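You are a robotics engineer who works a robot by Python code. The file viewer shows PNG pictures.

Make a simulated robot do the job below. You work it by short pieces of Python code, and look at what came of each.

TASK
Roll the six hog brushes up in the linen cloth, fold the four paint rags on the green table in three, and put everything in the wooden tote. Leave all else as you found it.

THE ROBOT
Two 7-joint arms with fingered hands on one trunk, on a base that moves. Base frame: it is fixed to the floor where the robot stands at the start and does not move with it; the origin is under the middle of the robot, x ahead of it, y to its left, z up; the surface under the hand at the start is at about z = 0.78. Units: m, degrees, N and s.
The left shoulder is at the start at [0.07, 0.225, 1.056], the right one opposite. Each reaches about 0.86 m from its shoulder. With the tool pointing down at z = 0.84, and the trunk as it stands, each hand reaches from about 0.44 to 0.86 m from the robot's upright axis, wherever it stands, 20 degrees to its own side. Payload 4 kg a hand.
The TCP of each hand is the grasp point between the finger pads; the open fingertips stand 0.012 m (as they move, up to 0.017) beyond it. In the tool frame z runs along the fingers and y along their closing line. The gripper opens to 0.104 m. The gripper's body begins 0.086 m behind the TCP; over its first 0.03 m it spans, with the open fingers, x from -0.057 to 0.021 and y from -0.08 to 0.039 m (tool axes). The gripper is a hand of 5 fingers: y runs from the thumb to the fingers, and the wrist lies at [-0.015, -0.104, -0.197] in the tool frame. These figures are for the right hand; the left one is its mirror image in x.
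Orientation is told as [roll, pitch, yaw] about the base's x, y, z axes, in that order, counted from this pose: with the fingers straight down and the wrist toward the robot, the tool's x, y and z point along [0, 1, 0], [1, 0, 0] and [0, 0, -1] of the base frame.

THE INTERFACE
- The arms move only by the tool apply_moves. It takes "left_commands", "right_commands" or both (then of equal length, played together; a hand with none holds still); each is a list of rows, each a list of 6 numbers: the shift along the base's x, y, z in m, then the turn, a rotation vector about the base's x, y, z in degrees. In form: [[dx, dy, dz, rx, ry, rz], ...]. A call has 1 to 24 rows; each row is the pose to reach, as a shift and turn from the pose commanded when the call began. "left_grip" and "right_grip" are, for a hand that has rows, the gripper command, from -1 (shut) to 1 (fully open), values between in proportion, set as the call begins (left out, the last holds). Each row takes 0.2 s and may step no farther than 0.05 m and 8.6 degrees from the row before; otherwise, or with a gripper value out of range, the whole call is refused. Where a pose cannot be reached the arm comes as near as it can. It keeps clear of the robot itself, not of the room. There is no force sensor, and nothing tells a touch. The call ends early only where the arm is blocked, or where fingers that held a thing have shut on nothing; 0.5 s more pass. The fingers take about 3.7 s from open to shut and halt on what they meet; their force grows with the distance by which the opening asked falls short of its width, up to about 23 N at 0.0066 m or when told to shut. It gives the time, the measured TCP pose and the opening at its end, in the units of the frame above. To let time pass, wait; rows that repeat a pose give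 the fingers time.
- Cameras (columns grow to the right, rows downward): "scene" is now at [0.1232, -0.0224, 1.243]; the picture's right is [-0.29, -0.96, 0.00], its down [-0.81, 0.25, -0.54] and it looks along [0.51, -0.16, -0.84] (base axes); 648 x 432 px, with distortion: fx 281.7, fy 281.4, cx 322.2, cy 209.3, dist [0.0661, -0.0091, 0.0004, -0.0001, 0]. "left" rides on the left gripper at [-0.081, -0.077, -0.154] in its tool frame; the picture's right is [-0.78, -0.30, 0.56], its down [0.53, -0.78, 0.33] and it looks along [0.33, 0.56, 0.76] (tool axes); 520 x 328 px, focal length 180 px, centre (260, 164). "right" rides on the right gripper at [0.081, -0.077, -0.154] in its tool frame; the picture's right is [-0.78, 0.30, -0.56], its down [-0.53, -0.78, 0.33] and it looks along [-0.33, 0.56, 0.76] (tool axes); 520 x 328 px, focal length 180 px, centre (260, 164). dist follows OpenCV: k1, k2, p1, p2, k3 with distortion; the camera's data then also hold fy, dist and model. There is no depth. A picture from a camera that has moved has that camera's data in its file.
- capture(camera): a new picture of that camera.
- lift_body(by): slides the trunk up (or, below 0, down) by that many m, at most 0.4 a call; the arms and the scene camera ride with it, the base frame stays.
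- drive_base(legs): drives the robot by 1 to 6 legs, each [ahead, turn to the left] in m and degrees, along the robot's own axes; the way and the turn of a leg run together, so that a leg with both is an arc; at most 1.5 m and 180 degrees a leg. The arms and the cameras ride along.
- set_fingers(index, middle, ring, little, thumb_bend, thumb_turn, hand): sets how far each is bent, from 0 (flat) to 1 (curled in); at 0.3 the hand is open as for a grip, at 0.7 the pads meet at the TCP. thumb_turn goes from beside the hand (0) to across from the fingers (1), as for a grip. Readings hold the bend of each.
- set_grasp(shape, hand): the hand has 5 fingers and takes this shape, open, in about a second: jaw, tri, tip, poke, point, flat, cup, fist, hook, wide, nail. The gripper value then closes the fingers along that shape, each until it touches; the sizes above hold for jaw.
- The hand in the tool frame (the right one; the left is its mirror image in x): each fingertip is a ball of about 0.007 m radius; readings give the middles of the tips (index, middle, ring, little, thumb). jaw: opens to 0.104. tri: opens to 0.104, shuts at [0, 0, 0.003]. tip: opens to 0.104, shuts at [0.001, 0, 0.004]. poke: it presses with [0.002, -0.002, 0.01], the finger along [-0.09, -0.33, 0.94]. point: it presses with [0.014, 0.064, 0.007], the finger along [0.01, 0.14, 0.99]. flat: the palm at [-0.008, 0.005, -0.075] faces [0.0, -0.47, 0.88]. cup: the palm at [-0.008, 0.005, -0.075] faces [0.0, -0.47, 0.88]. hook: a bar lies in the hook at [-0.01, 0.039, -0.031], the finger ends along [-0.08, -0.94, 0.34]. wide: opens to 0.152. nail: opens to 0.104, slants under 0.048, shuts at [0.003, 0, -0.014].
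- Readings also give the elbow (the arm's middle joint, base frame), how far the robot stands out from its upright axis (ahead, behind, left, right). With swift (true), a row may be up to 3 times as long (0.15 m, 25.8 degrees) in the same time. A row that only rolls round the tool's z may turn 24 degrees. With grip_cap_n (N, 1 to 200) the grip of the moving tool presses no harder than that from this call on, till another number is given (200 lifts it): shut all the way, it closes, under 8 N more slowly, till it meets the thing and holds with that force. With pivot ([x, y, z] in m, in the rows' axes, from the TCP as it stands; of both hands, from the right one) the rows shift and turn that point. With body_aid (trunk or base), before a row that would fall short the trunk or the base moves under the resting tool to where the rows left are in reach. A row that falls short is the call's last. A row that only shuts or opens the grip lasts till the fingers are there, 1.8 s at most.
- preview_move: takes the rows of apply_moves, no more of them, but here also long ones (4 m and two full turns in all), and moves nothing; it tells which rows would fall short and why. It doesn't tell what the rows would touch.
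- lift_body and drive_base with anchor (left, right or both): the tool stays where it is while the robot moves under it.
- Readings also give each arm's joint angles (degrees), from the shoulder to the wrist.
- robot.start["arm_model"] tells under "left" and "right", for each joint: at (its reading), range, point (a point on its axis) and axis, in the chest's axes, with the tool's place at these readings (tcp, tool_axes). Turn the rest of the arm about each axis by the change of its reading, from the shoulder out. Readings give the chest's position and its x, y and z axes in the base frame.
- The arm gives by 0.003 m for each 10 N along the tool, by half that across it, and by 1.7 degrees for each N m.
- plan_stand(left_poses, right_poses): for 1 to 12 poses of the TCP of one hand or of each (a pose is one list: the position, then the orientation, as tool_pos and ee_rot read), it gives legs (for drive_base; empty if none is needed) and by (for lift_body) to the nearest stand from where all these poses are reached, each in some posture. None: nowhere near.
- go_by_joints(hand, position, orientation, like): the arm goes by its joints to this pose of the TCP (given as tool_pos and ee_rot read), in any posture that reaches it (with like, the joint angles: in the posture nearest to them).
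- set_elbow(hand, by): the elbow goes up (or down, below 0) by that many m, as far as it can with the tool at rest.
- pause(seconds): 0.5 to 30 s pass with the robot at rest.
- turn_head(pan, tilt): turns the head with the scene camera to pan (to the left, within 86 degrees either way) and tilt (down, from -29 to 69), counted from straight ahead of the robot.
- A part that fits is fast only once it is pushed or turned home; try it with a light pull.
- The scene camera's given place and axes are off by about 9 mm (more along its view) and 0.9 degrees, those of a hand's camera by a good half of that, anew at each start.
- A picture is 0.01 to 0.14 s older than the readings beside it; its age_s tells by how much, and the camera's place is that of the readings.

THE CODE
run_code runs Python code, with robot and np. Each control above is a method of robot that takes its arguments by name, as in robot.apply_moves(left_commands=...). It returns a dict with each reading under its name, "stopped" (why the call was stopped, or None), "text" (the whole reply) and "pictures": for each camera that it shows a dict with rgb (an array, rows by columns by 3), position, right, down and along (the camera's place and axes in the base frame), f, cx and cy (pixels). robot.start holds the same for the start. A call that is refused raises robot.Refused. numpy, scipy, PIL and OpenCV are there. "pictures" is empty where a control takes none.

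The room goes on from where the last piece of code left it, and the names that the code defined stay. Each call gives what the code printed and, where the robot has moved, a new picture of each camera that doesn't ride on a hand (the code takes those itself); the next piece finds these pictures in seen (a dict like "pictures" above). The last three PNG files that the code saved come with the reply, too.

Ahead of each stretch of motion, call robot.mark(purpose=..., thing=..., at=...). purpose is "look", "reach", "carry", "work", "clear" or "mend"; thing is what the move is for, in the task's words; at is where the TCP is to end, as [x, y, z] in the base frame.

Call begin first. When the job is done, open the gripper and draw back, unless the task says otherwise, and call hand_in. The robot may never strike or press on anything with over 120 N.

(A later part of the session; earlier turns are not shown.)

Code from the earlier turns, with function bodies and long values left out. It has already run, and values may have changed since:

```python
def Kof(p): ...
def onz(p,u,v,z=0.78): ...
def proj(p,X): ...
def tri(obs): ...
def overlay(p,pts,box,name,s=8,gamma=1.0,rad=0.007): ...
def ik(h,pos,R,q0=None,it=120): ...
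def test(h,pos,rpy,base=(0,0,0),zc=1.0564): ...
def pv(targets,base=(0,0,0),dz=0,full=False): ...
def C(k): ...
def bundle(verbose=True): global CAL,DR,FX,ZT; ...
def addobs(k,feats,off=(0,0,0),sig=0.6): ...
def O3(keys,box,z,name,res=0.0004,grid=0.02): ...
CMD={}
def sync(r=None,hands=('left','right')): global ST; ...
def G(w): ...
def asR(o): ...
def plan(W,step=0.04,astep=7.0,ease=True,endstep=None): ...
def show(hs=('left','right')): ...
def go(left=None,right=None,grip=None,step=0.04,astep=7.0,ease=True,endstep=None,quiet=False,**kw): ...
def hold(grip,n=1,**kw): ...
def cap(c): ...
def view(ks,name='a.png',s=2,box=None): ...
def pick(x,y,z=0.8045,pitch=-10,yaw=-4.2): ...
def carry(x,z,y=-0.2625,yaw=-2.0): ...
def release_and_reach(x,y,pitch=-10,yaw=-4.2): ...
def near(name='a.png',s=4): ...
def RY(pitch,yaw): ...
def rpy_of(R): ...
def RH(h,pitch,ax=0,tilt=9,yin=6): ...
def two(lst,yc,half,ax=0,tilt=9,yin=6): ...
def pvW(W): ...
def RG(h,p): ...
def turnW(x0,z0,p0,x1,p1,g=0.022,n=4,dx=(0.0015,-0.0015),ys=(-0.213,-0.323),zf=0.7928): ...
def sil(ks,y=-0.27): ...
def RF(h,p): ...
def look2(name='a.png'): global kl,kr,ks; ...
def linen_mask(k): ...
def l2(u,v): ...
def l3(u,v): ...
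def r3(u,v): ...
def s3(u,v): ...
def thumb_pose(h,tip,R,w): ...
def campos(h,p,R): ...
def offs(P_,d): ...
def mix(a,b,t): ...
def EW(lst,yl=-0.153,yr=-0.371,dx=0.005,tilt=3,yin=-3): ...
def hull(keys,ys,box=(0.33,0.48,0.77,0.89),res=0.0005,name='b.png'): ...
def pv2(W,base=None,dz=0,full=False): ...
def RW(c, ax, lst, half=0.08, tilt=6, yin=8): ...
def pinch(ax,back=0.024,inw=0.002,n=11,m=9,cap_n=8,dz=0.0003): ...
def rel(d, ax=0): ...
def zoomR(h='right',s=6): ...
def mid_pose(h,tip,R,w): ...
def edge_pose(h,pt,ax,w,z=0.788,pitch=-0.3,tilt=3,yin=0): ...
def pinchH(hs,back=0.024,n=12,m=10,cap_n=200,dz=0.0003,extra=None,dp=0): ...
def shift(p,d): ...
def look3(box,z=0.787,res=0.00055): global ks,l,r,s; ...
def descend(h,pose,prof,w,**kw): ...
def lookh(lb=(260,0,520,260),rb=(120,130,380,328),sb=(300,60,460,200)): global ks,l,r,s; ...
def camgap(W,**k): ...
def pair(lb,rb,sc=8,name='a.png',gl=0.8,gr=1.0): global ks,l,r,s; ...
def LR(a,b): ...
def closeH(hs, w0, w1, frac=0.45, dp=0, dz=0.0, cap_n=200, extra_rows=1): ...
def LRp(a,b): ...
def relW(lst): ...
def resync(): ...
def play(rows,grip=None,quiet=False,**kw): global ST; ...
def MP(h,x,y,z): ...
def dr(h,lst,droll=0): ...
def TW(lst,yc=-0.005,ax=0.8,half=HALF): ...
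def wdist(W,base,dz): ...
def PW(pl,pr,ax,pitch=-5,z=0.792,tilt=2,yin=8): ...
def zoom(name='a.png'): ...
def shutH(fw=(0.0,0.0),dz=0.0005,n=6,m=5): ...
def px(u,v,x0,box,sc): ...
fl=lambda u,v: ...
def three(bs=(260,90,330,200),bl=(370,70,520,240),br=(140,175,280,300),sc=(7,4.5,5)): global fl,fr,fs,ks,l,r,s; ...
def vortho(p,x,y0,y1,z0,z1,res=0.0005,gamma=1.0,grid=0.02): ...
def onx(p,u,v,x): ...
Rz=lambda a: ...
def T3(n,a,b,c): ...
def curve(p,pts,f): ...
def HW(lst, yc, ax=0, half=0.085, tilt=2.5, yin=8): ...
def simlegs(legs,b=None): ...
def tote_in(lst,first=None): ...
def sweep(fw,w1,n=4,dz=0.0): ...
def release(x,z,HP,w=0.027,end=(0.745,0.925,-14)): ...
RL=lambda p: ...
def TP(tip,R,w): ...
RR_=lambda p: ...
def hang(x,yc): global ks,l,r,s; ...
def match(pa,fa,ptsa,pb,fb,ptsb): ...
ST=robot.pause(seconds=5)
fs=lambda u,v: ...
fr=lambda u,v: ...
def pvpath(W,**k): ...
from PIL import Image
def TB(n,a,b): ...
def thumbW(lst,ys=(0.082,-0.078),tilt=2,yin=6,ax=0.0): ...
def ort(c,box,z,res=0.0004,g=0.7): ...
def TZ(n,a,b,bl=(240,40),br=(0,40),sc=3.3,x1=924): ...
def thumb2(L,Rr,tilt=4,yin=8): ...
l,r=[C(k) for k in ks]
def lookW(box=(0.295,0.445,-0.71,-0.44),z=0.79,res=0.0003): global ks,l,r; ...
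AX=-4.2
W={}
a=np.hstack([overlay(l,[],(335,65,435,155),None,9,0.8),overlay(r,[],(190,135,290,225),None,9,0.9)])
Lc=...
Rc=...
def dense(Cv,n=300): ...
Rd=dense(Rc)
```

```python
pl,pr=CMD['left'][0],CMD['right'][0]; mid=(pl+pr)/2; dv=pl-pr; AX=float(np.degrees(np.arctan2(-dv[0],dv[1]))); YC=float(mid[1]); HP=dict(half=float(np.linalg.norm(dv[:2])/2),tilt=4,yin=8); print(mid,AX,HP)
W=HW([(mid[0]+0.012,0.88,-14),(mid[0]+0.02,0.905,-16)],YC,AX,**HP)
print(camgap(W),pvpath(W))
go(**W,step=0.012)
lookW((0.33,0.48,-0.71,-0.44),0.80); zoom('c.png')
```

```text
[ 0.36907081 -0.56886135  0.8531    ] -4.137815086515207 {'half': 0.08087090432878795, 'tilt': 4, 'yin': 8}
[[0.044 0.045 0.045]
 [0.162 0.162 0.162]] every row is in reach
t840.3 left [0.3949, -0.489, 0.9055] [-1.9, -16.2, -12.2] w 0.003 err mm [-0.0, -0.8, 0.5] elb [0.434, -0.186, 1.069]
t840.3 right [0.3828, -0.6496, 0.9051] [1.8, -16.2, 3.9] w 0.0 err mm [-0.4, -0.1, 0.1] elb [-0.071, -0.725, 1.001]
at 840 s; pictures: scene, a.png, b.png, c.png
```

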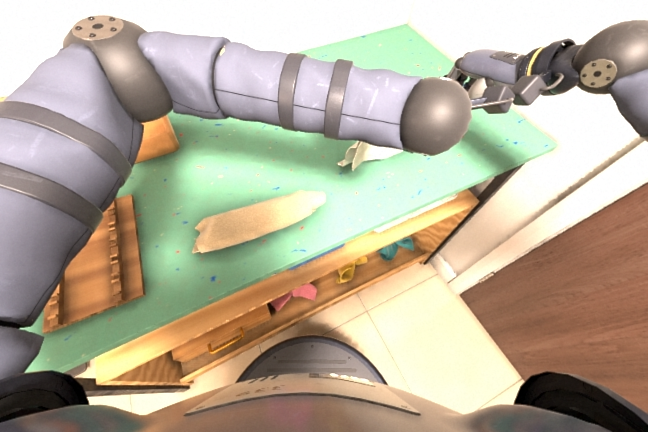

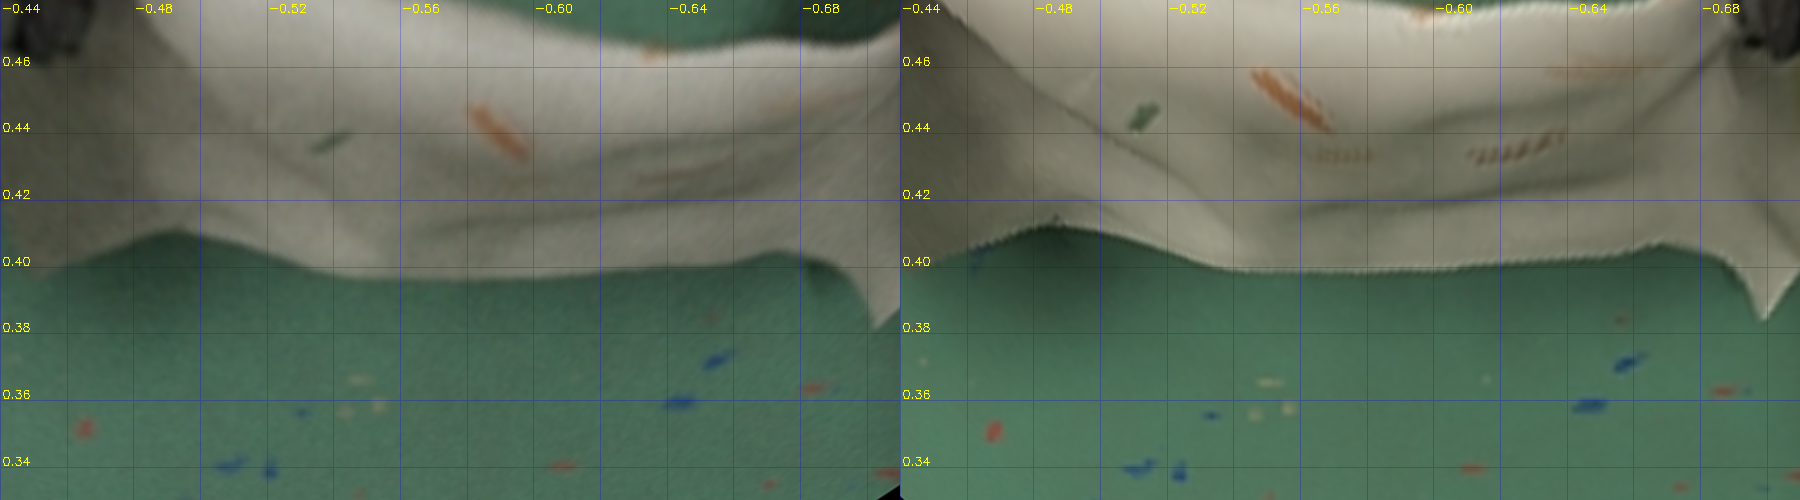

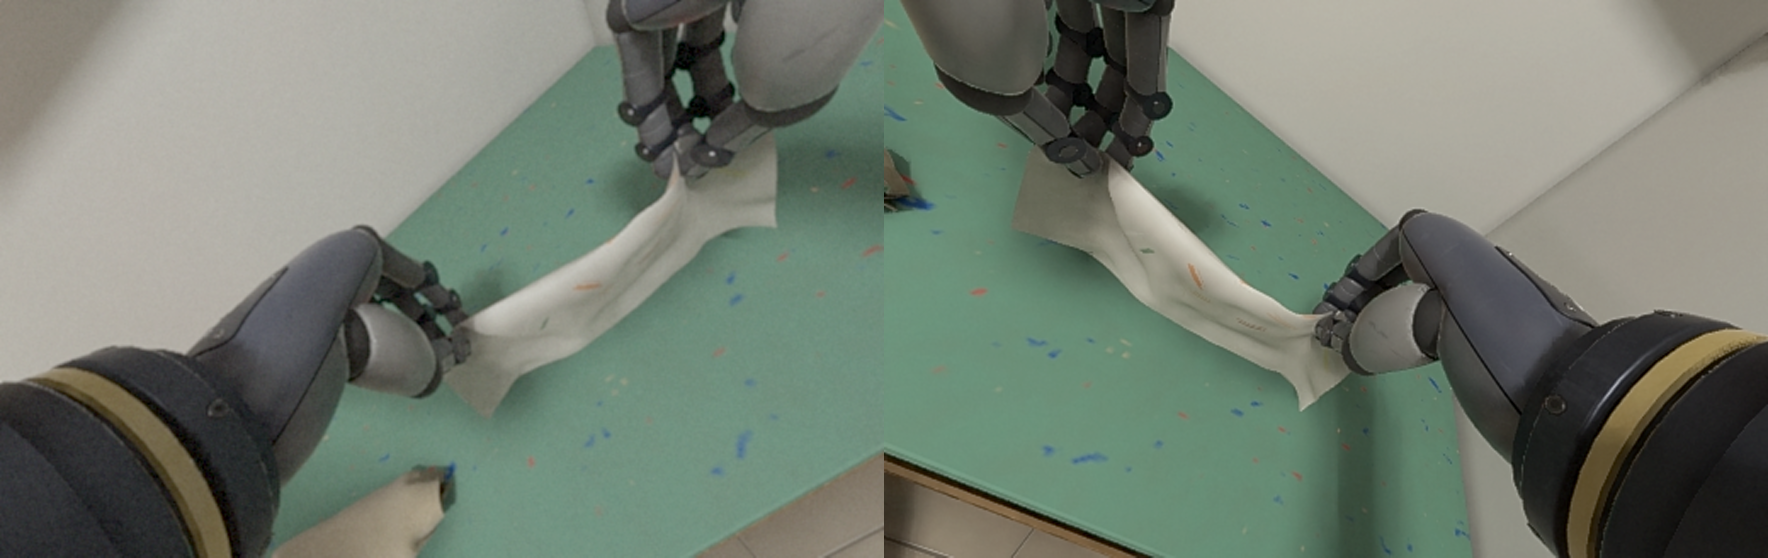

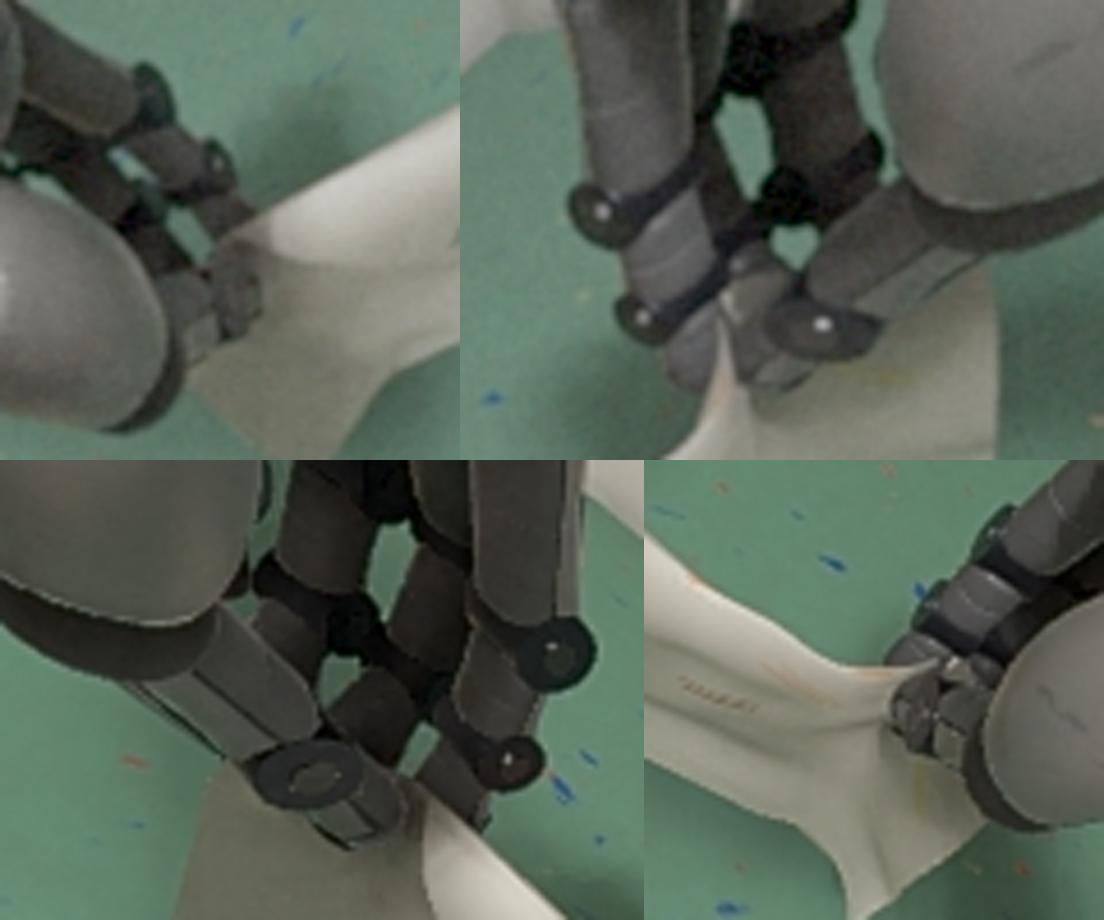

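```python
robot.mark(purpose='carry',thing='white paint rag',at=[0.647,-0.437,1.02])
def cat(*Ws): return {h:sum([list(w[h]) for w in Ws],[]) for h in Ws[0]}
HP['tilt']=4.3
W=cat(HW([(0.398,0.96,-20)],YC,AX,**HP),HW([(0.50,1.008,-26,-0.525)],0,-16,**HP),HW([(0.647,1.02,-30,-0.437)],0,-33.9,**HP))
print(camgap(W),pvpath(W))
go(**W,step=0.024)
ks=[cap('scene'),cap('left'),cap('right')]; s,l,r=[C(k) for k in ks]; view(ks[1:],'b.png',1.7)
Image.fromarray(overlay(s,[],(200,0,380,140),None,6,3.0)).save('c.png')
```

```text
[[0.045 0.046 0.046 0.046 0.046 0.046 0.046 0.046 0.046 0.046 0.046]
 [0.162 0.162 0.161 0.161 0.162 0.162 0.162 0.162 0.162 0.162 0.162]] every row is in reach
t844.7 left [0.6921, -0.37, 1.0202] [0.4, -30.2, -42.9] w 0.003 err mm [-0.0, -0.1, 0.2] elb [0.476, 0.067, 1.126]
t844.7 right [0.6017, -0.5044, 1.02] [-0.2, -30.3, -24.7] w 0.0 err mm [-0.2, -0.3, 0.0] elb [0.197, -0.615, 1.02]
at 845 s; pictures: scene, b.png, c.png
```

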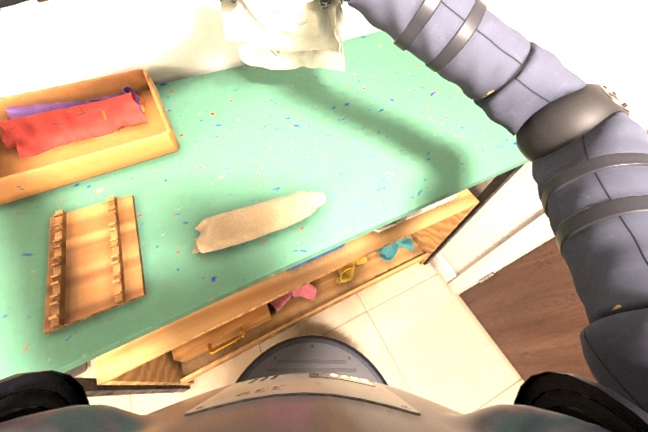

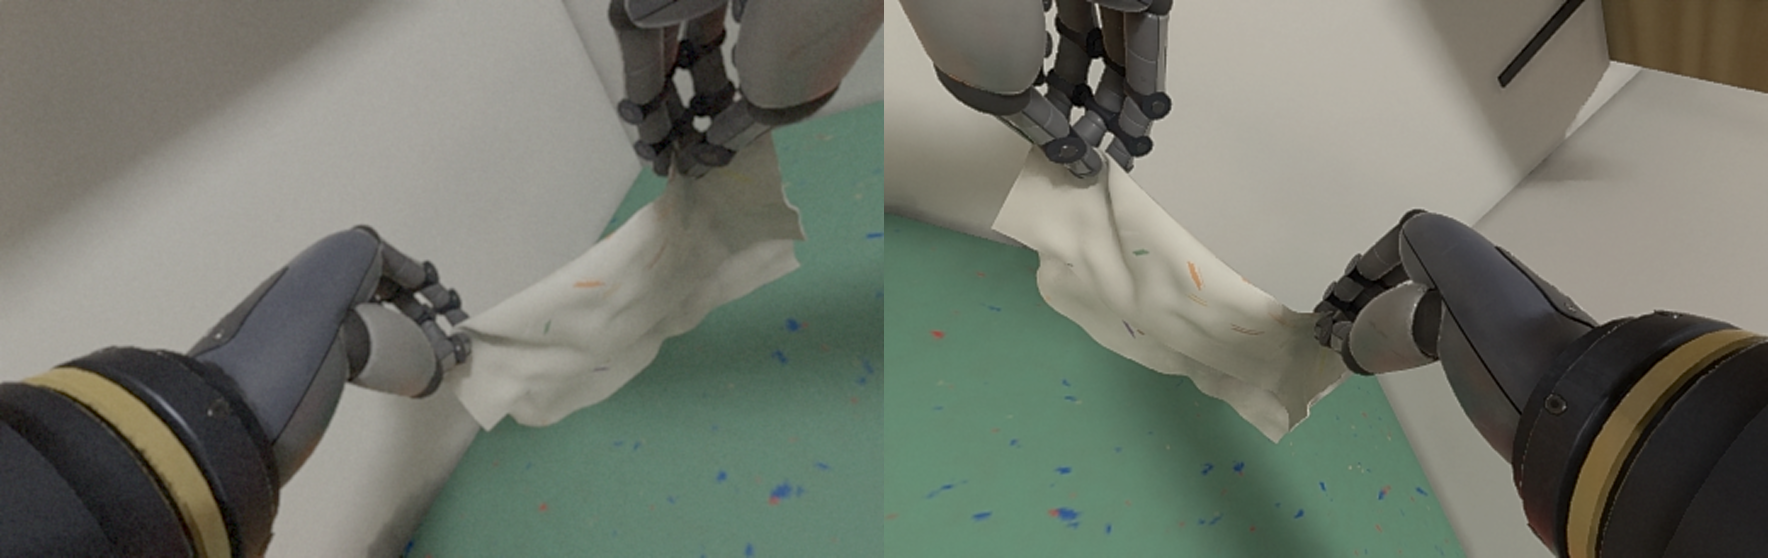

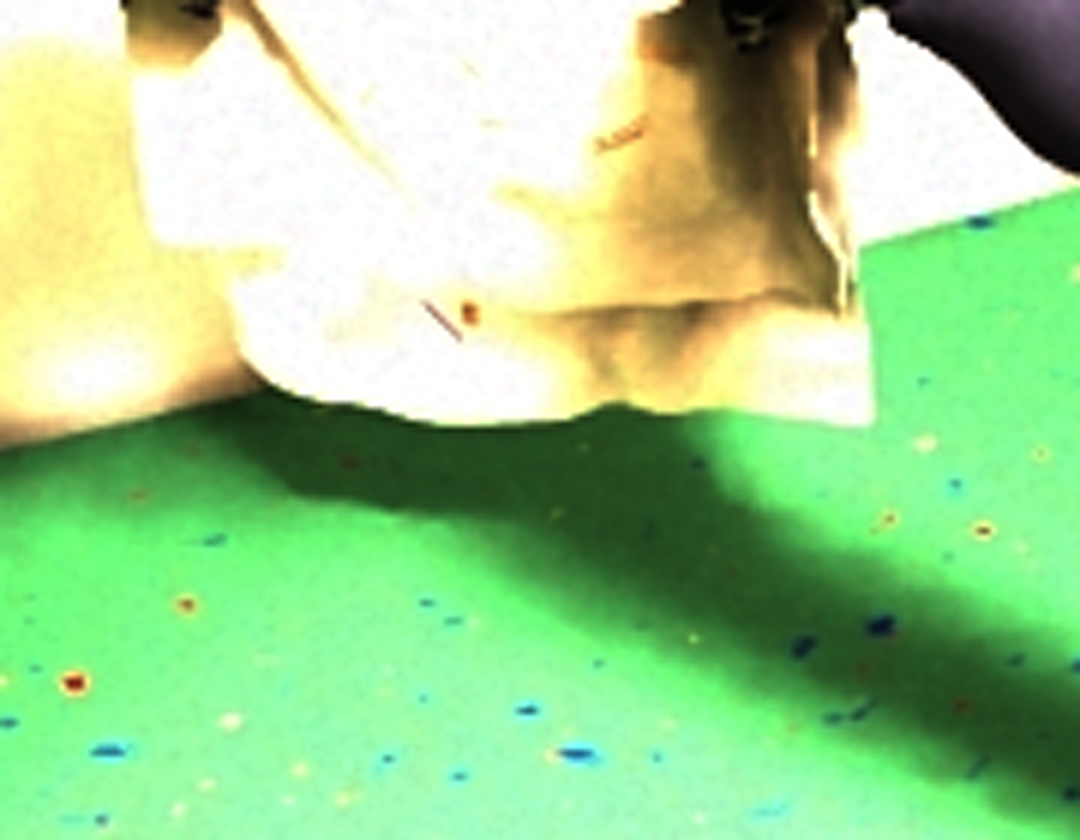

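```python
robot.mark(purpose='carry',thing='white paint rag',at=[0.68,-0.02,1.02])
r_=robot.drive_base(legs=[[0,34.7]]); sync(r_); print(r_['stopped'],r_['robot x, y, heading']); show()
ks=[cap('scene'),cap('left'),cap('right')]; s,l,r=[C(k) for k in ks]
pl,pr=CMD['left'][0],CMD['right'][0]; mid=(pl+pr)/2; print(mid)
Image.fromarray(np.hstack([vortho(c,mid[0],mid[1]-0.15,mid[1]+0.15,0.82,1.04,0.0005,g) for c,g in ((s,3.0),(l,0.9),(r,1.0))])).save('a.png')
a=np.hstack([overlay(l,[],(250,60,490,280),None,3.9,0.9),overlay(r,[],(40,60,280,280),None,3.9,1.0)])
Image.fromarray(a).save('b.png')
Image.fromarray(overlay(s,[],(200,0,380,140),None,6,3.0)).save('c.png')
```

```text
None [-0.0107, -0.1714, 7.2]
t847.7 left [0.6812, 0.0677, 1.0207] [0.4, -30.2, -7.9] w 0.0 err mm [0.0, 0.0, 0.0] elb [0.253, 0.302, 1.126]
t847.7 right [0.6839, -0.0945, 1.0199] [-0.2, -30.3, 10.2] w 0.0 err mm [0.0, 0.0, 0.0] elb [0.415, -0.417, 1.02]
[ 0.68255 -0.0134   1.0203 ]
at 848 s; pictures: scene, a.png, b.png, c.png
```

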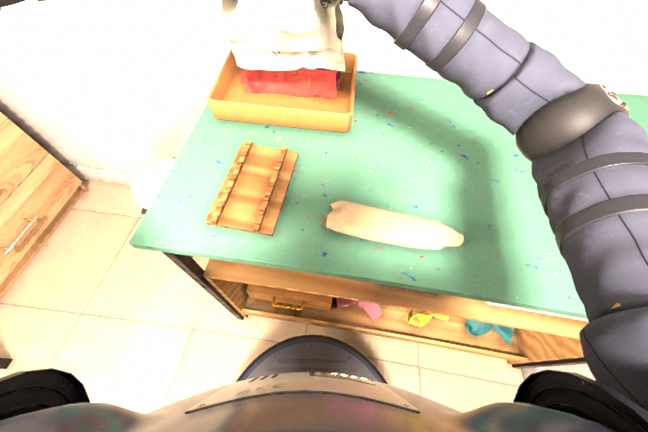

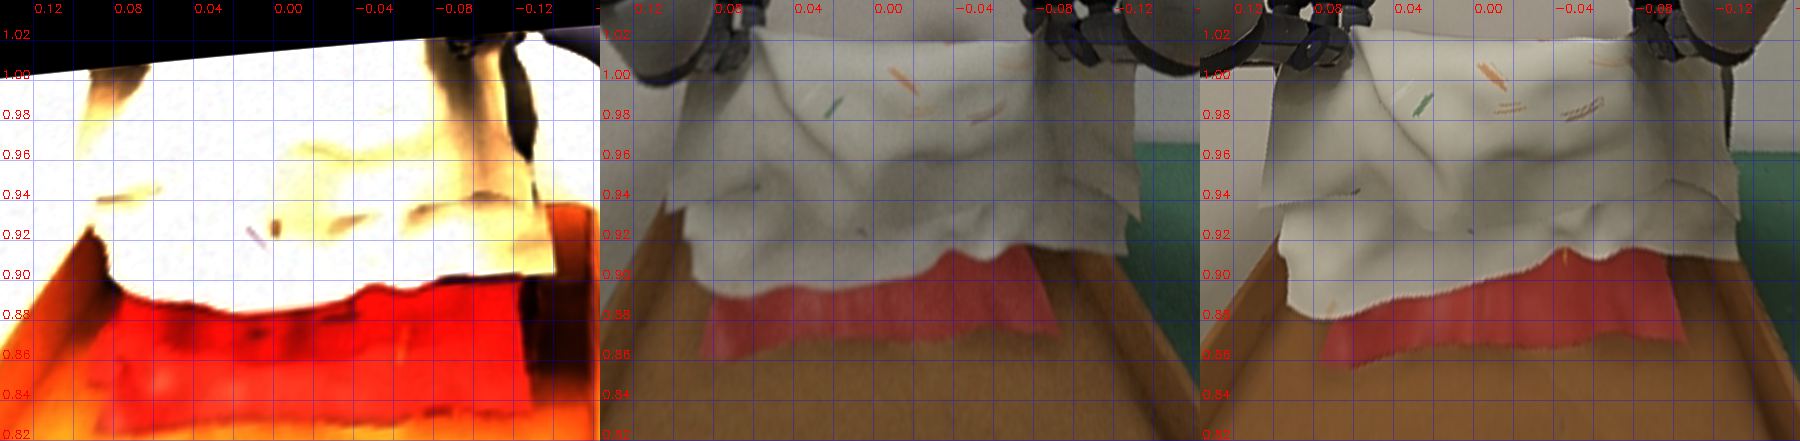

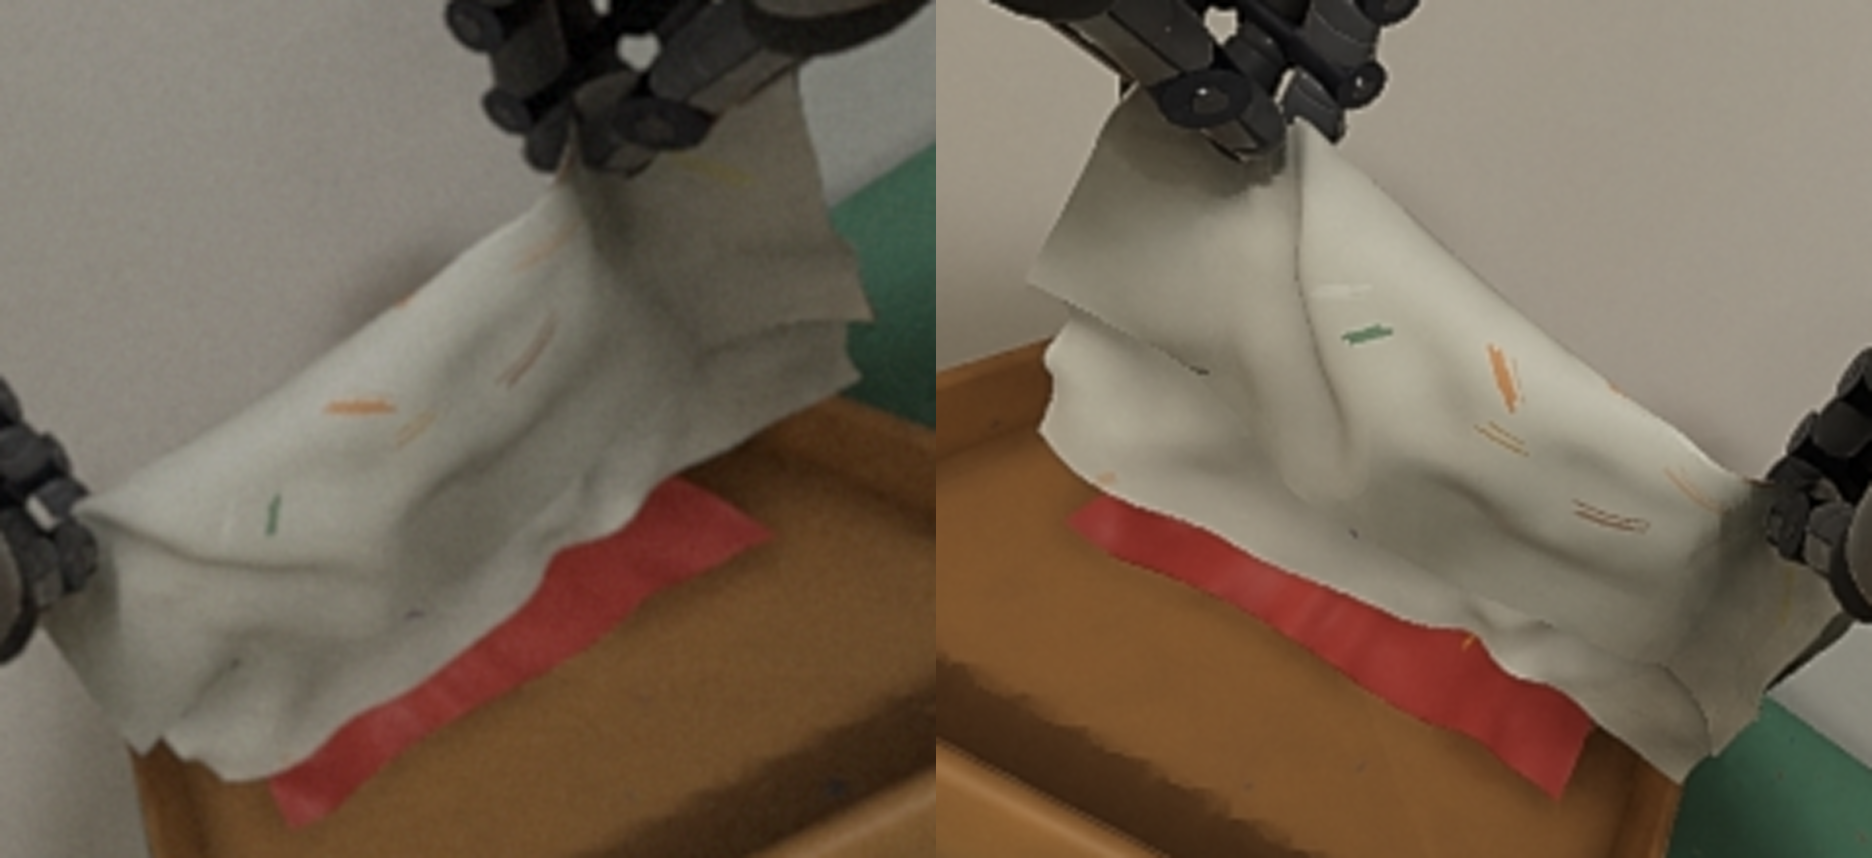

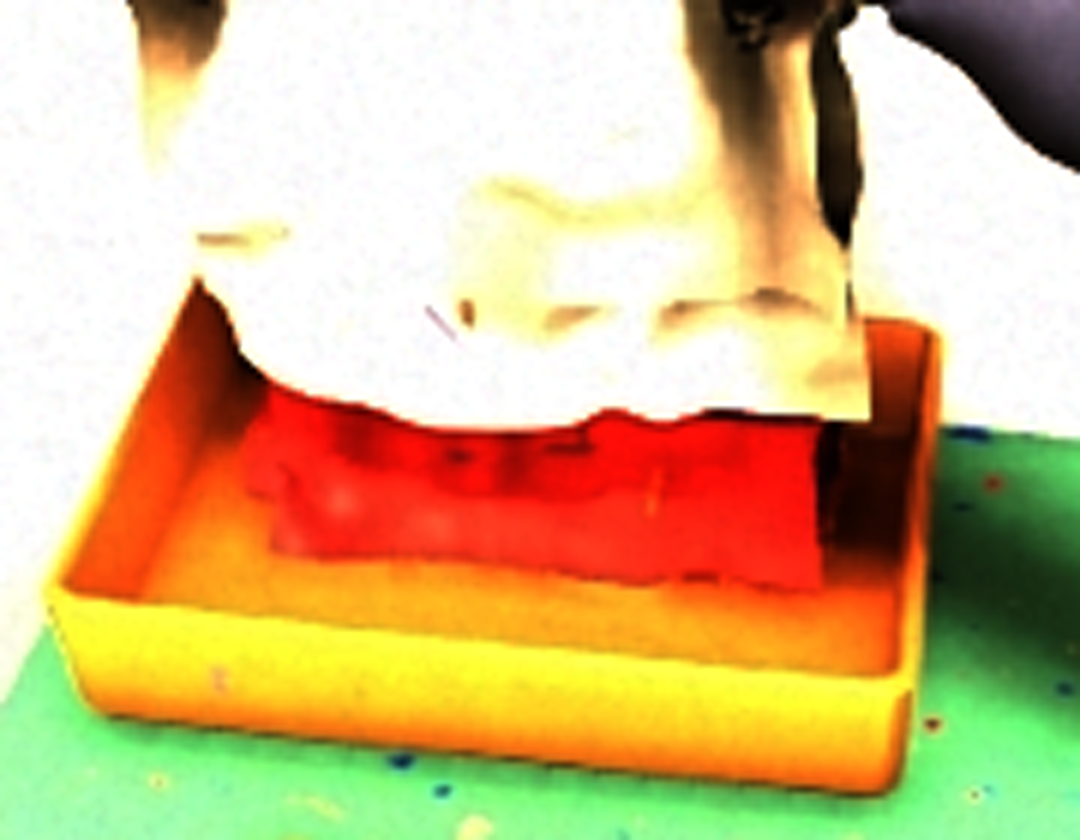

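```python
def TT(n,a,b,c):
    L=[]
    if a: L.append((l,250+a[0]/3.9,60+a[1]/3.9))
    if b: L.append((r,40+(b[0]-936)/3.9,60+b[1]/3.9))
    if c: L.append((s,200+c[0]/6,c[1]/6))
    X,e=tri(L); print(n,X.round(3),np.round(e,1).tolist()); return X
_=[TT('low R',(860,378),(1680,783),(870,418)),TT('flap R',(874,320),(1716,755),(848,318)),TT('flap L',(146,753),(1029,281),None),TT('notch',(556,552),(1478,636),(612,410)),TT('purple top',(415,614),(1354,533),(432,310)),
TT('or dot',(285,762),(1106,480),None),TT('kink L',(225,778),(1040,430),(240,352)),TT('green',(273,515),(1367,335),None)]
```

```text
low R [ 0.698 -0.141  0.893] [[0.7, -0.8], [0.2, -0.6], [-0.4, 0.6]]
flap R [ 0.678 -0.131  0.937] [[0.4, -2.7], [-0.2, -0.5], [-0.7, 1.3]]
flap L [0.667 0.093 0.953] [[-0.3, -0.7], [-1.0, 0.5]]
notch [ 0.711 -0.047  0.879] [[-0.2, -0.8], [-1.9, 0.3], [0.7, -0.3]]
purple top [0.679 0.005 0.927] [[0.5, -0.3], [-4.2, -1.8], [2.1, -0.1]]
or dot [0.69  0.074 0.88 ] [[1.1, 1.8], [2.0, -1.5]]
kink L [0.675 0.083 0.906] [[4.3, 1.3], [4.1, -3.0], [-2.1, -0.1]]
green [0.668 0.019 0.998] [[-0.2, -0.3], [-0.3, 0.2]]
at 848 s; pictures: none, as the robot has not moved
```

```python
AX=0.9; YC=0.004; HP=dict(half=0.0809,tilt=4.3,yin=8)
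robot.mark(purpose='work',thing='white paint rag (lay it folded in three in the tote)',at=[0.738,YC,0.893])
W=HW([(0.76,1.0,-32,-0.002),(0.812,0.972,-33)],YC,AX,**HP)
W2=HW([(0.81,0.952,-32),(0.778,0.923,-28),(0.738,0.893,-24)],YC,AX,**HP)
print(camgap(cat(W,W2)).min(1),pvpath(cat(W,W2),step=0.02))
go(**W,step=0.025)
ks=[cap('scene'),cap('left'),cap('right')]; s,l,r=[C(k) for k in ks]
a=np.hstack([overlay(l,[],(250,60,490,280),None,3.9,0.9),overlay(r,[],(40,60,280,280),None,3.9,1.0)])
Image.fromarray(a).save('b.png')
Image.fromarray(overlay(s,[],(200,0,380,140),None,6,3.0)).save('c.png')
```

```text
[0.046 0.162] every row is in reach
t850.4 left [0.8108, 0.0849, 0.9721] [0.8, -33.2, -8.7] w 0.0 err mm [0.1, 0.0, 0.1] elb [0.323, 0.219, 1.094]
t850.4 right [0.8131, -0.0762, 0.9721] [-1.1, -33.1, 10.5] w 0.0 err mm [-0.2, 0.7, 0.1] elb [0.415, -0.345, 1.02]
at 851 s; pictures: scene, b.png, c.png
```

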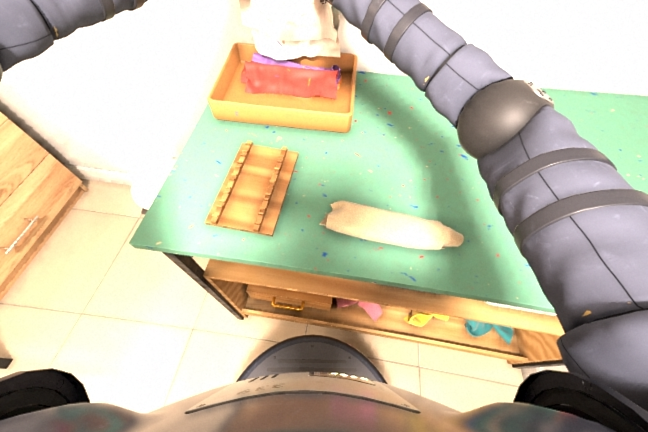

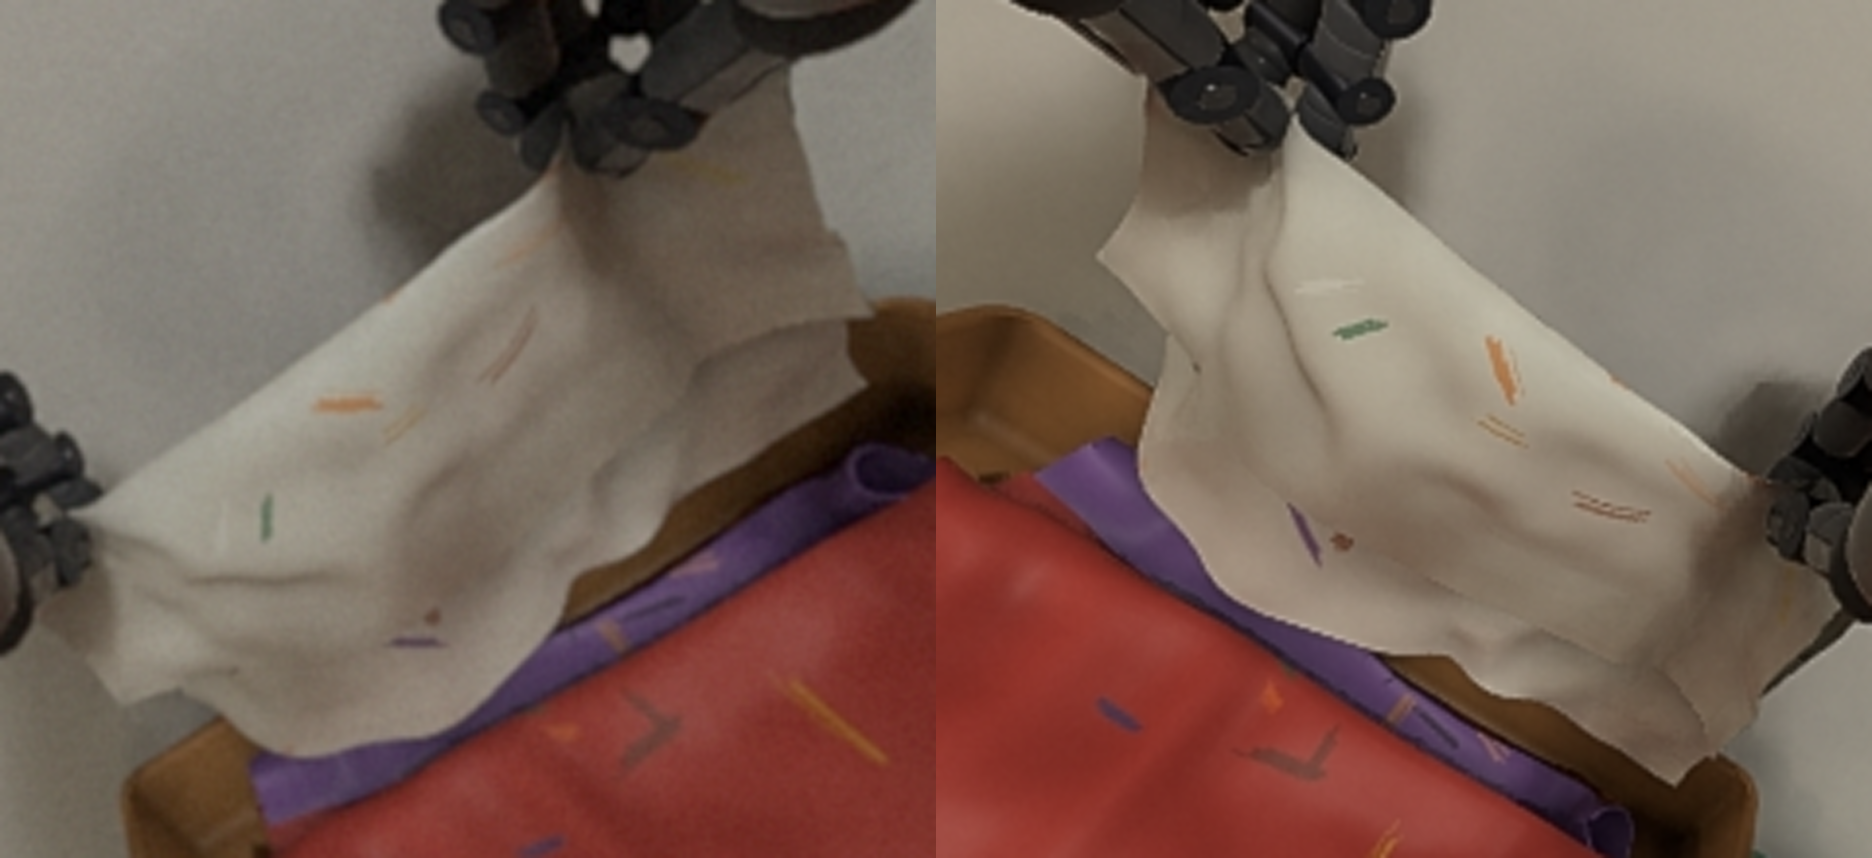

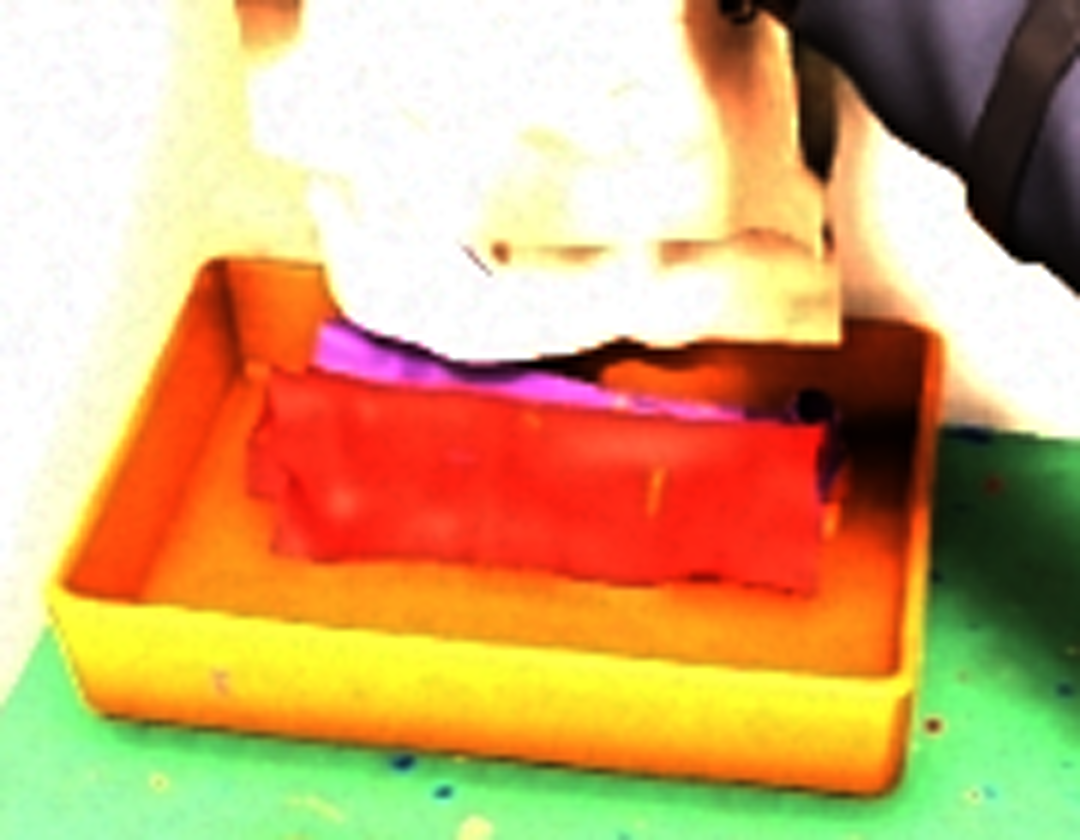

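```python
_=[TT('low R',(866,385),(1676,787),(838,343)),TT('flap R',(872,316),(1716,755),None),TT('flap L',(122,703),(1098,258),None),TT('notch',(574,578),(1452,657),(622,340)),TT('purple lo',(445,645),(1322,565),(492,275)),TT('brown',(433,617),(1343,542),(500,252))]
Image.fromarray(np.hstack([vortho(c,0.83,-0.15,0.15,0.80,1.0,0.0005,g) for c,g in ((s,3.0),(l,0.9),(r,1.0))])).save('a.png')
```

```text
low R [ 0.829 -0.122  0.845] [[-0.2, -0.3], [-0.9, 0.5], [0.3, -0.3]]
flap R [ 0.814 -0.115  0.885] [[-0.7, -0.8], [-0.5, 0.6]]
flap L [0.824 0.115 0.901] [[0.0, 0.0], [0.0, -0.0]]
notch [ 0.835 -0.028  0.832] [[-0.2, -1.1], [-1.3, 0.3], [0.2, 0.1]]
purple lo [0.809 0.02  0.868] [[0.4, -0.9], [-1.4, -0.7], [0.2, 0.3]]
brown [0.813 0.018 0.875] [[0.0, -0.7], [-0.1, 0.2], [-0.2, 0.2]]
at 851 s; pictures: a.png
```

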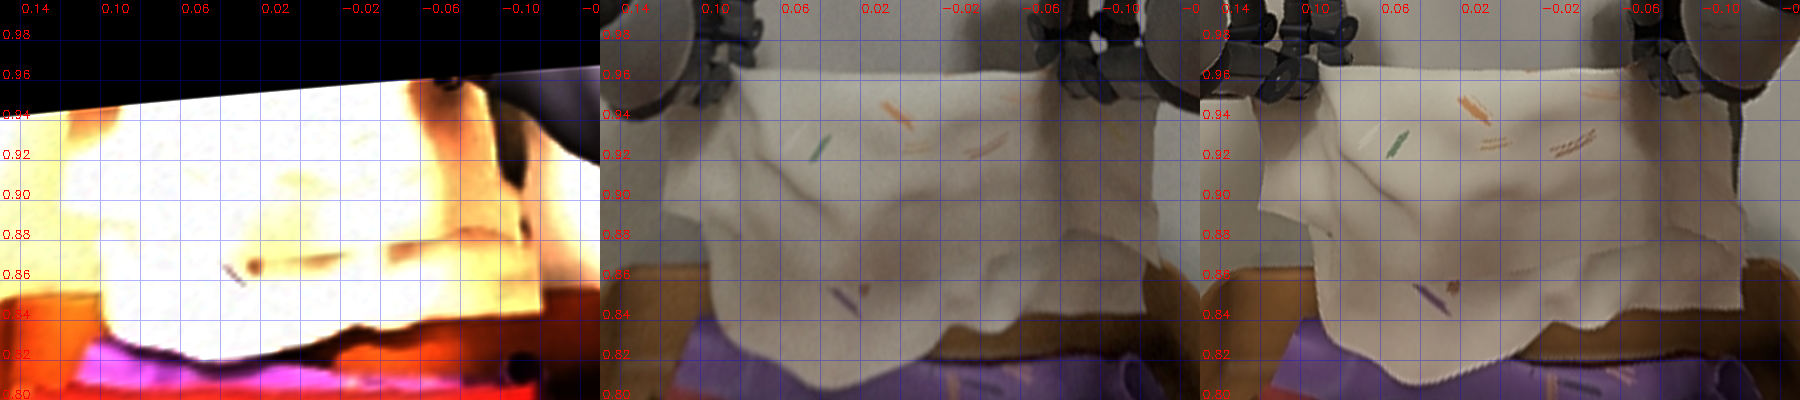

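```python
W2=HW([(0.806,0.953,-32),(0.775,0.924,-28),(0.737,0.894,-24)],YC,AX,**HP)
go(**W2,step=0.014)
ks=[cap('scene'),cap('left'),cap('right')]; s,l,r=[C(k) for k in ks]
a=np.hstack([overlay(l,[],(250,60,490,280),None,3.9,0.9),overlay(r,[],(40,60,280,280),None,3.9,1.0)])
Image.fromarray(a).save('b.png')
Image.fromarray(overlay(s,[],(200,0,380,140),None,6,3.0)).save('c.png')
O3(ks,(0.66,0.90,-0.16,0.17),0.812,'a.png',res=0.00055)
```

```text
t853.8 left [0.7359, 0.0851, 0.8941] [-0.7, -24.5, -7.7] w 0.0 err mm [0.2, 0.2, 0.1] elb [0.291, 0.27, 1.073]
t853.8 right [0.7382, -0.0767, 0.894] [0.6, -24.5, 9.6] w 0.0 err mm [-0.1, 0.2, 0.0] elb [0.407, -0.383, 0.973]
at 854 s; pictures: scene, b.png, c.png, a.png
```

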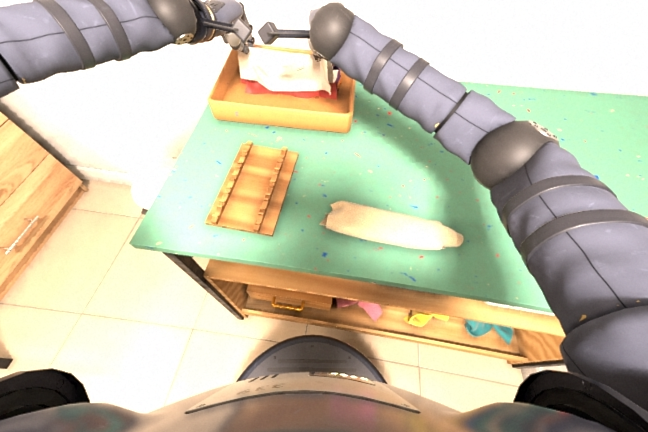

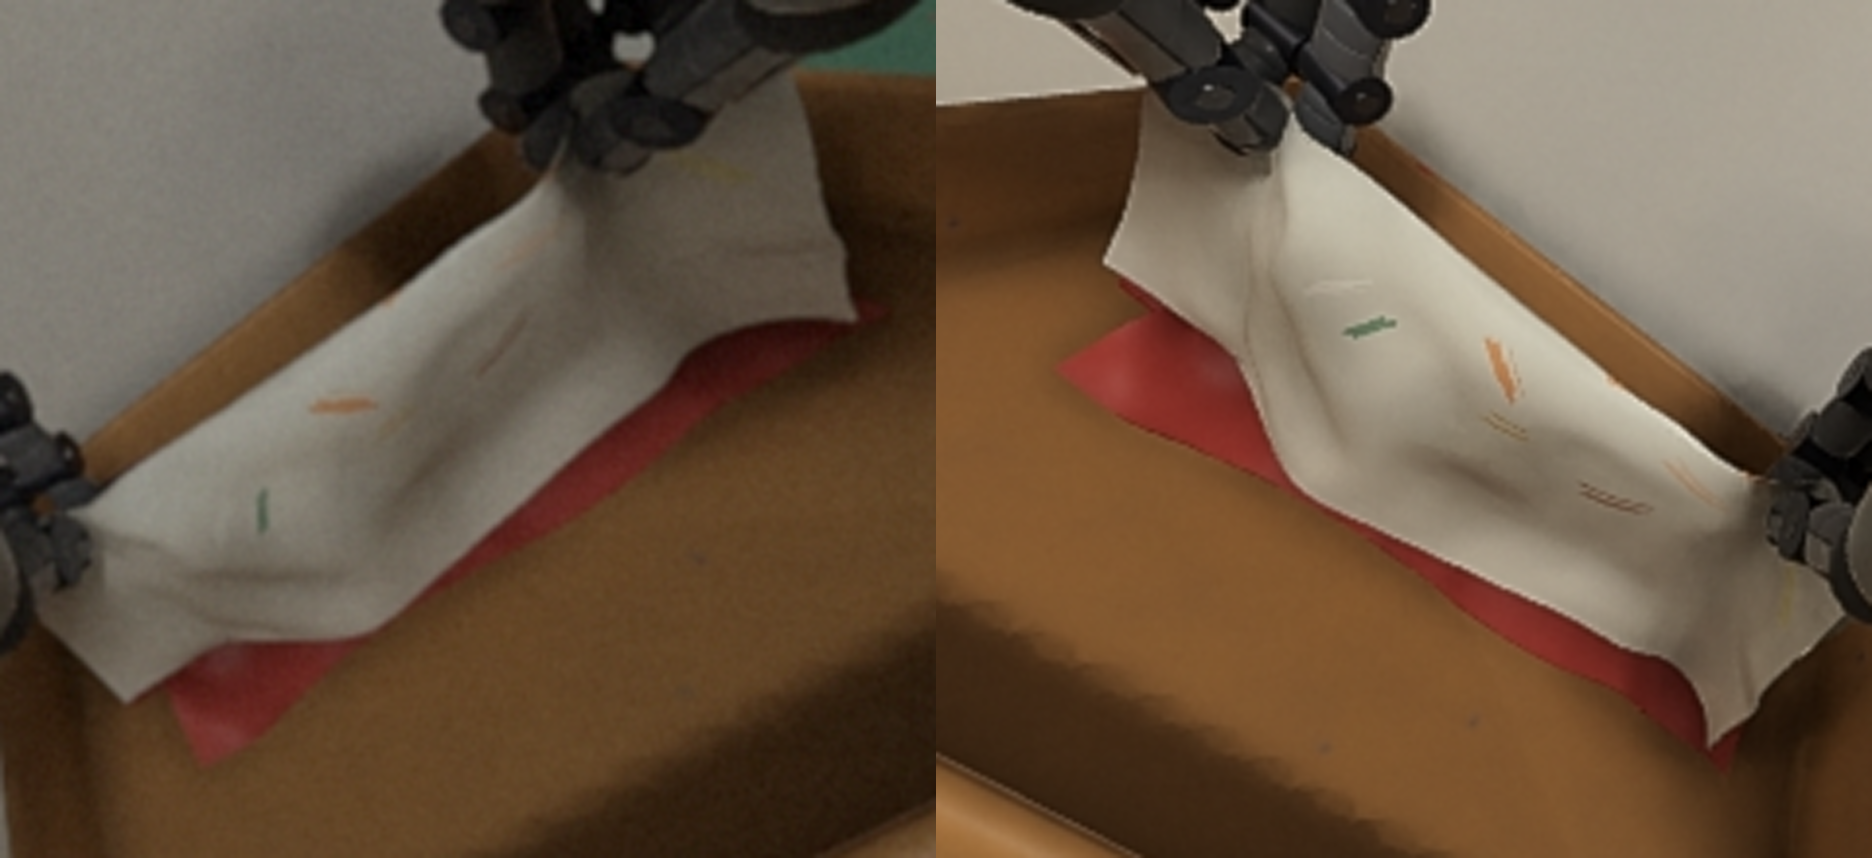

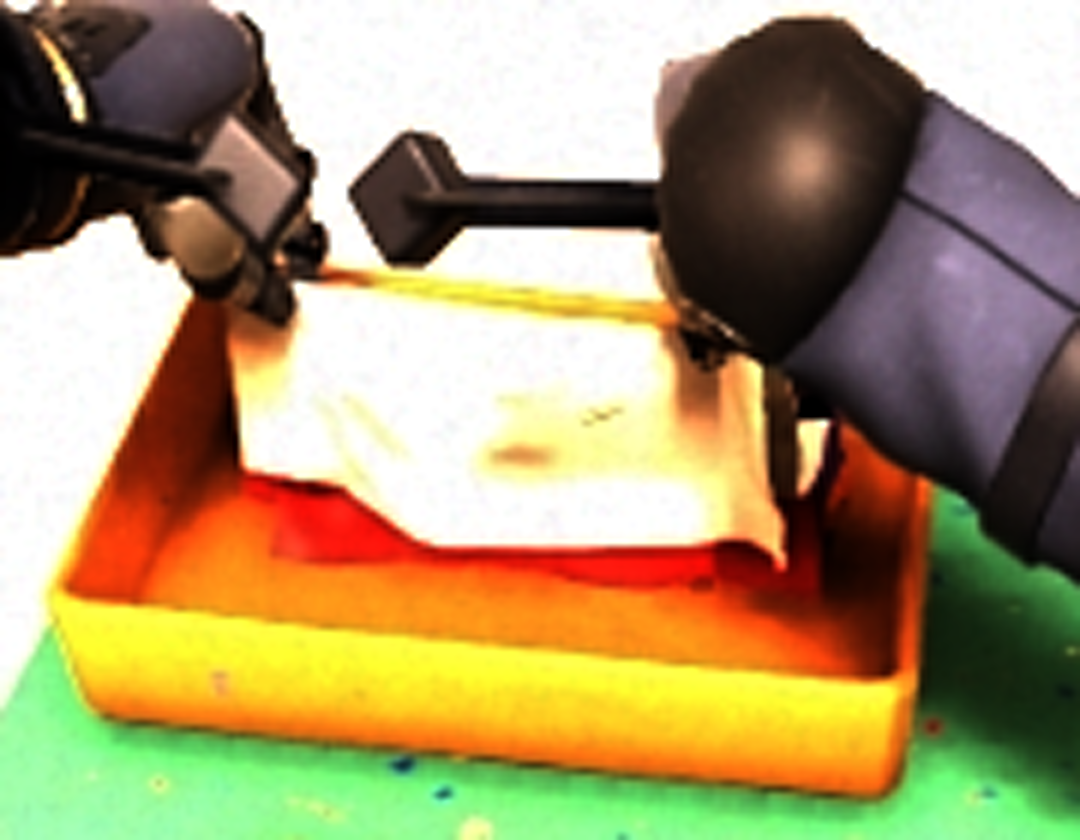

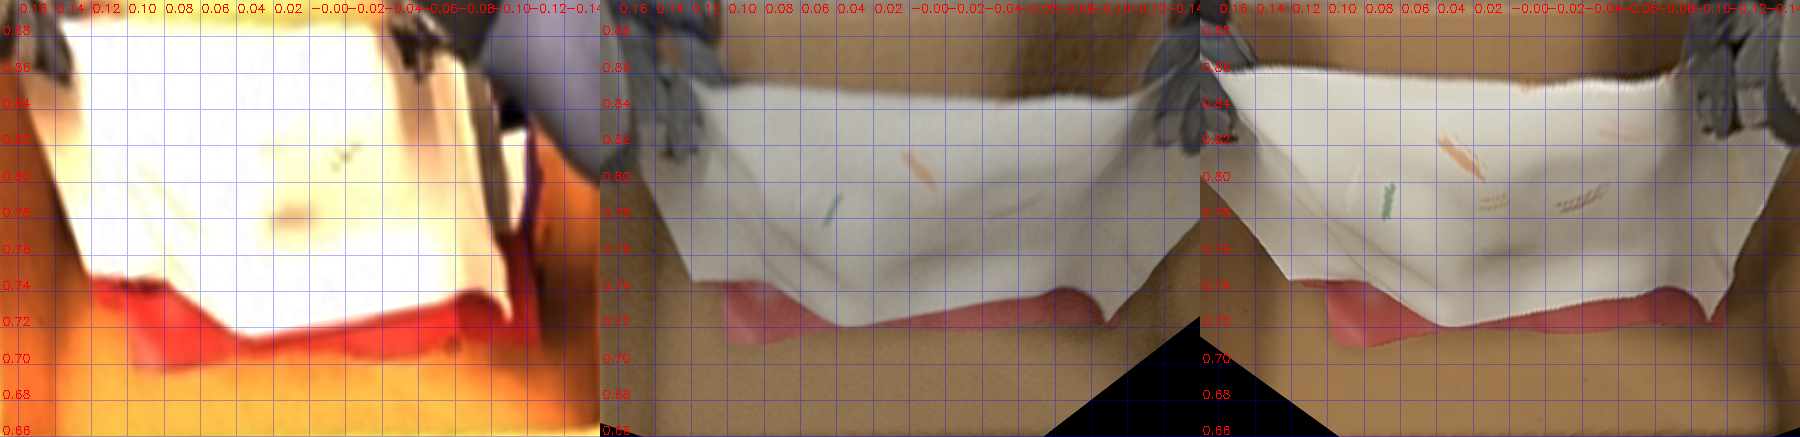

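```python
robot.mark(purpose='work',thing='white paint rag (lay it folded in three in the tote)',at=[0.817,YC,0.838])
W2=HW([(0.741,0.883,-24),(0.776,0.859,-25),(0.817,0.838,-26)],YC,AX,**HP)
print(pvpath(W2,step=0.012))
go(**W2,step=0.012)
ks=[cap('scene'),cap('left'),cap('right')]; s,l,r=[C(k) for k in ks]
a=np.hstack([overlay(l,[],(250,60,520,328),None,3.4,0.9),overlay(r,[],(10,60,280,328),None,3.4,1.0)])
Image.fromarray(a).save('b.png')
Image.fromarray(overlay(s,[],(200,0,380,140),None,6,3.0)).save('c.png')
O3(ks,(0.66,0.90,-0.16,0.17),0.812,'a.png',res=0.00055)
```

```text
every row is in reach
t856.4 left [0.8155, 0.0848, 0.8378] [-0.3, -26.2, -8.2] w 0.0 err mm [-0.2, -0.1, -0.2] elb [0.34, 0.182, 1.035]
t856.4 right [0.8178, -0.0767, 0.8375] [0.5, -26.4, 9.6] w 0.0 err mm [-0.5, 0.2, -0.5] elb [0.402, -0.321, 0.977]
at 856 s; pictures: scene, b.png, c.png, a.png
```

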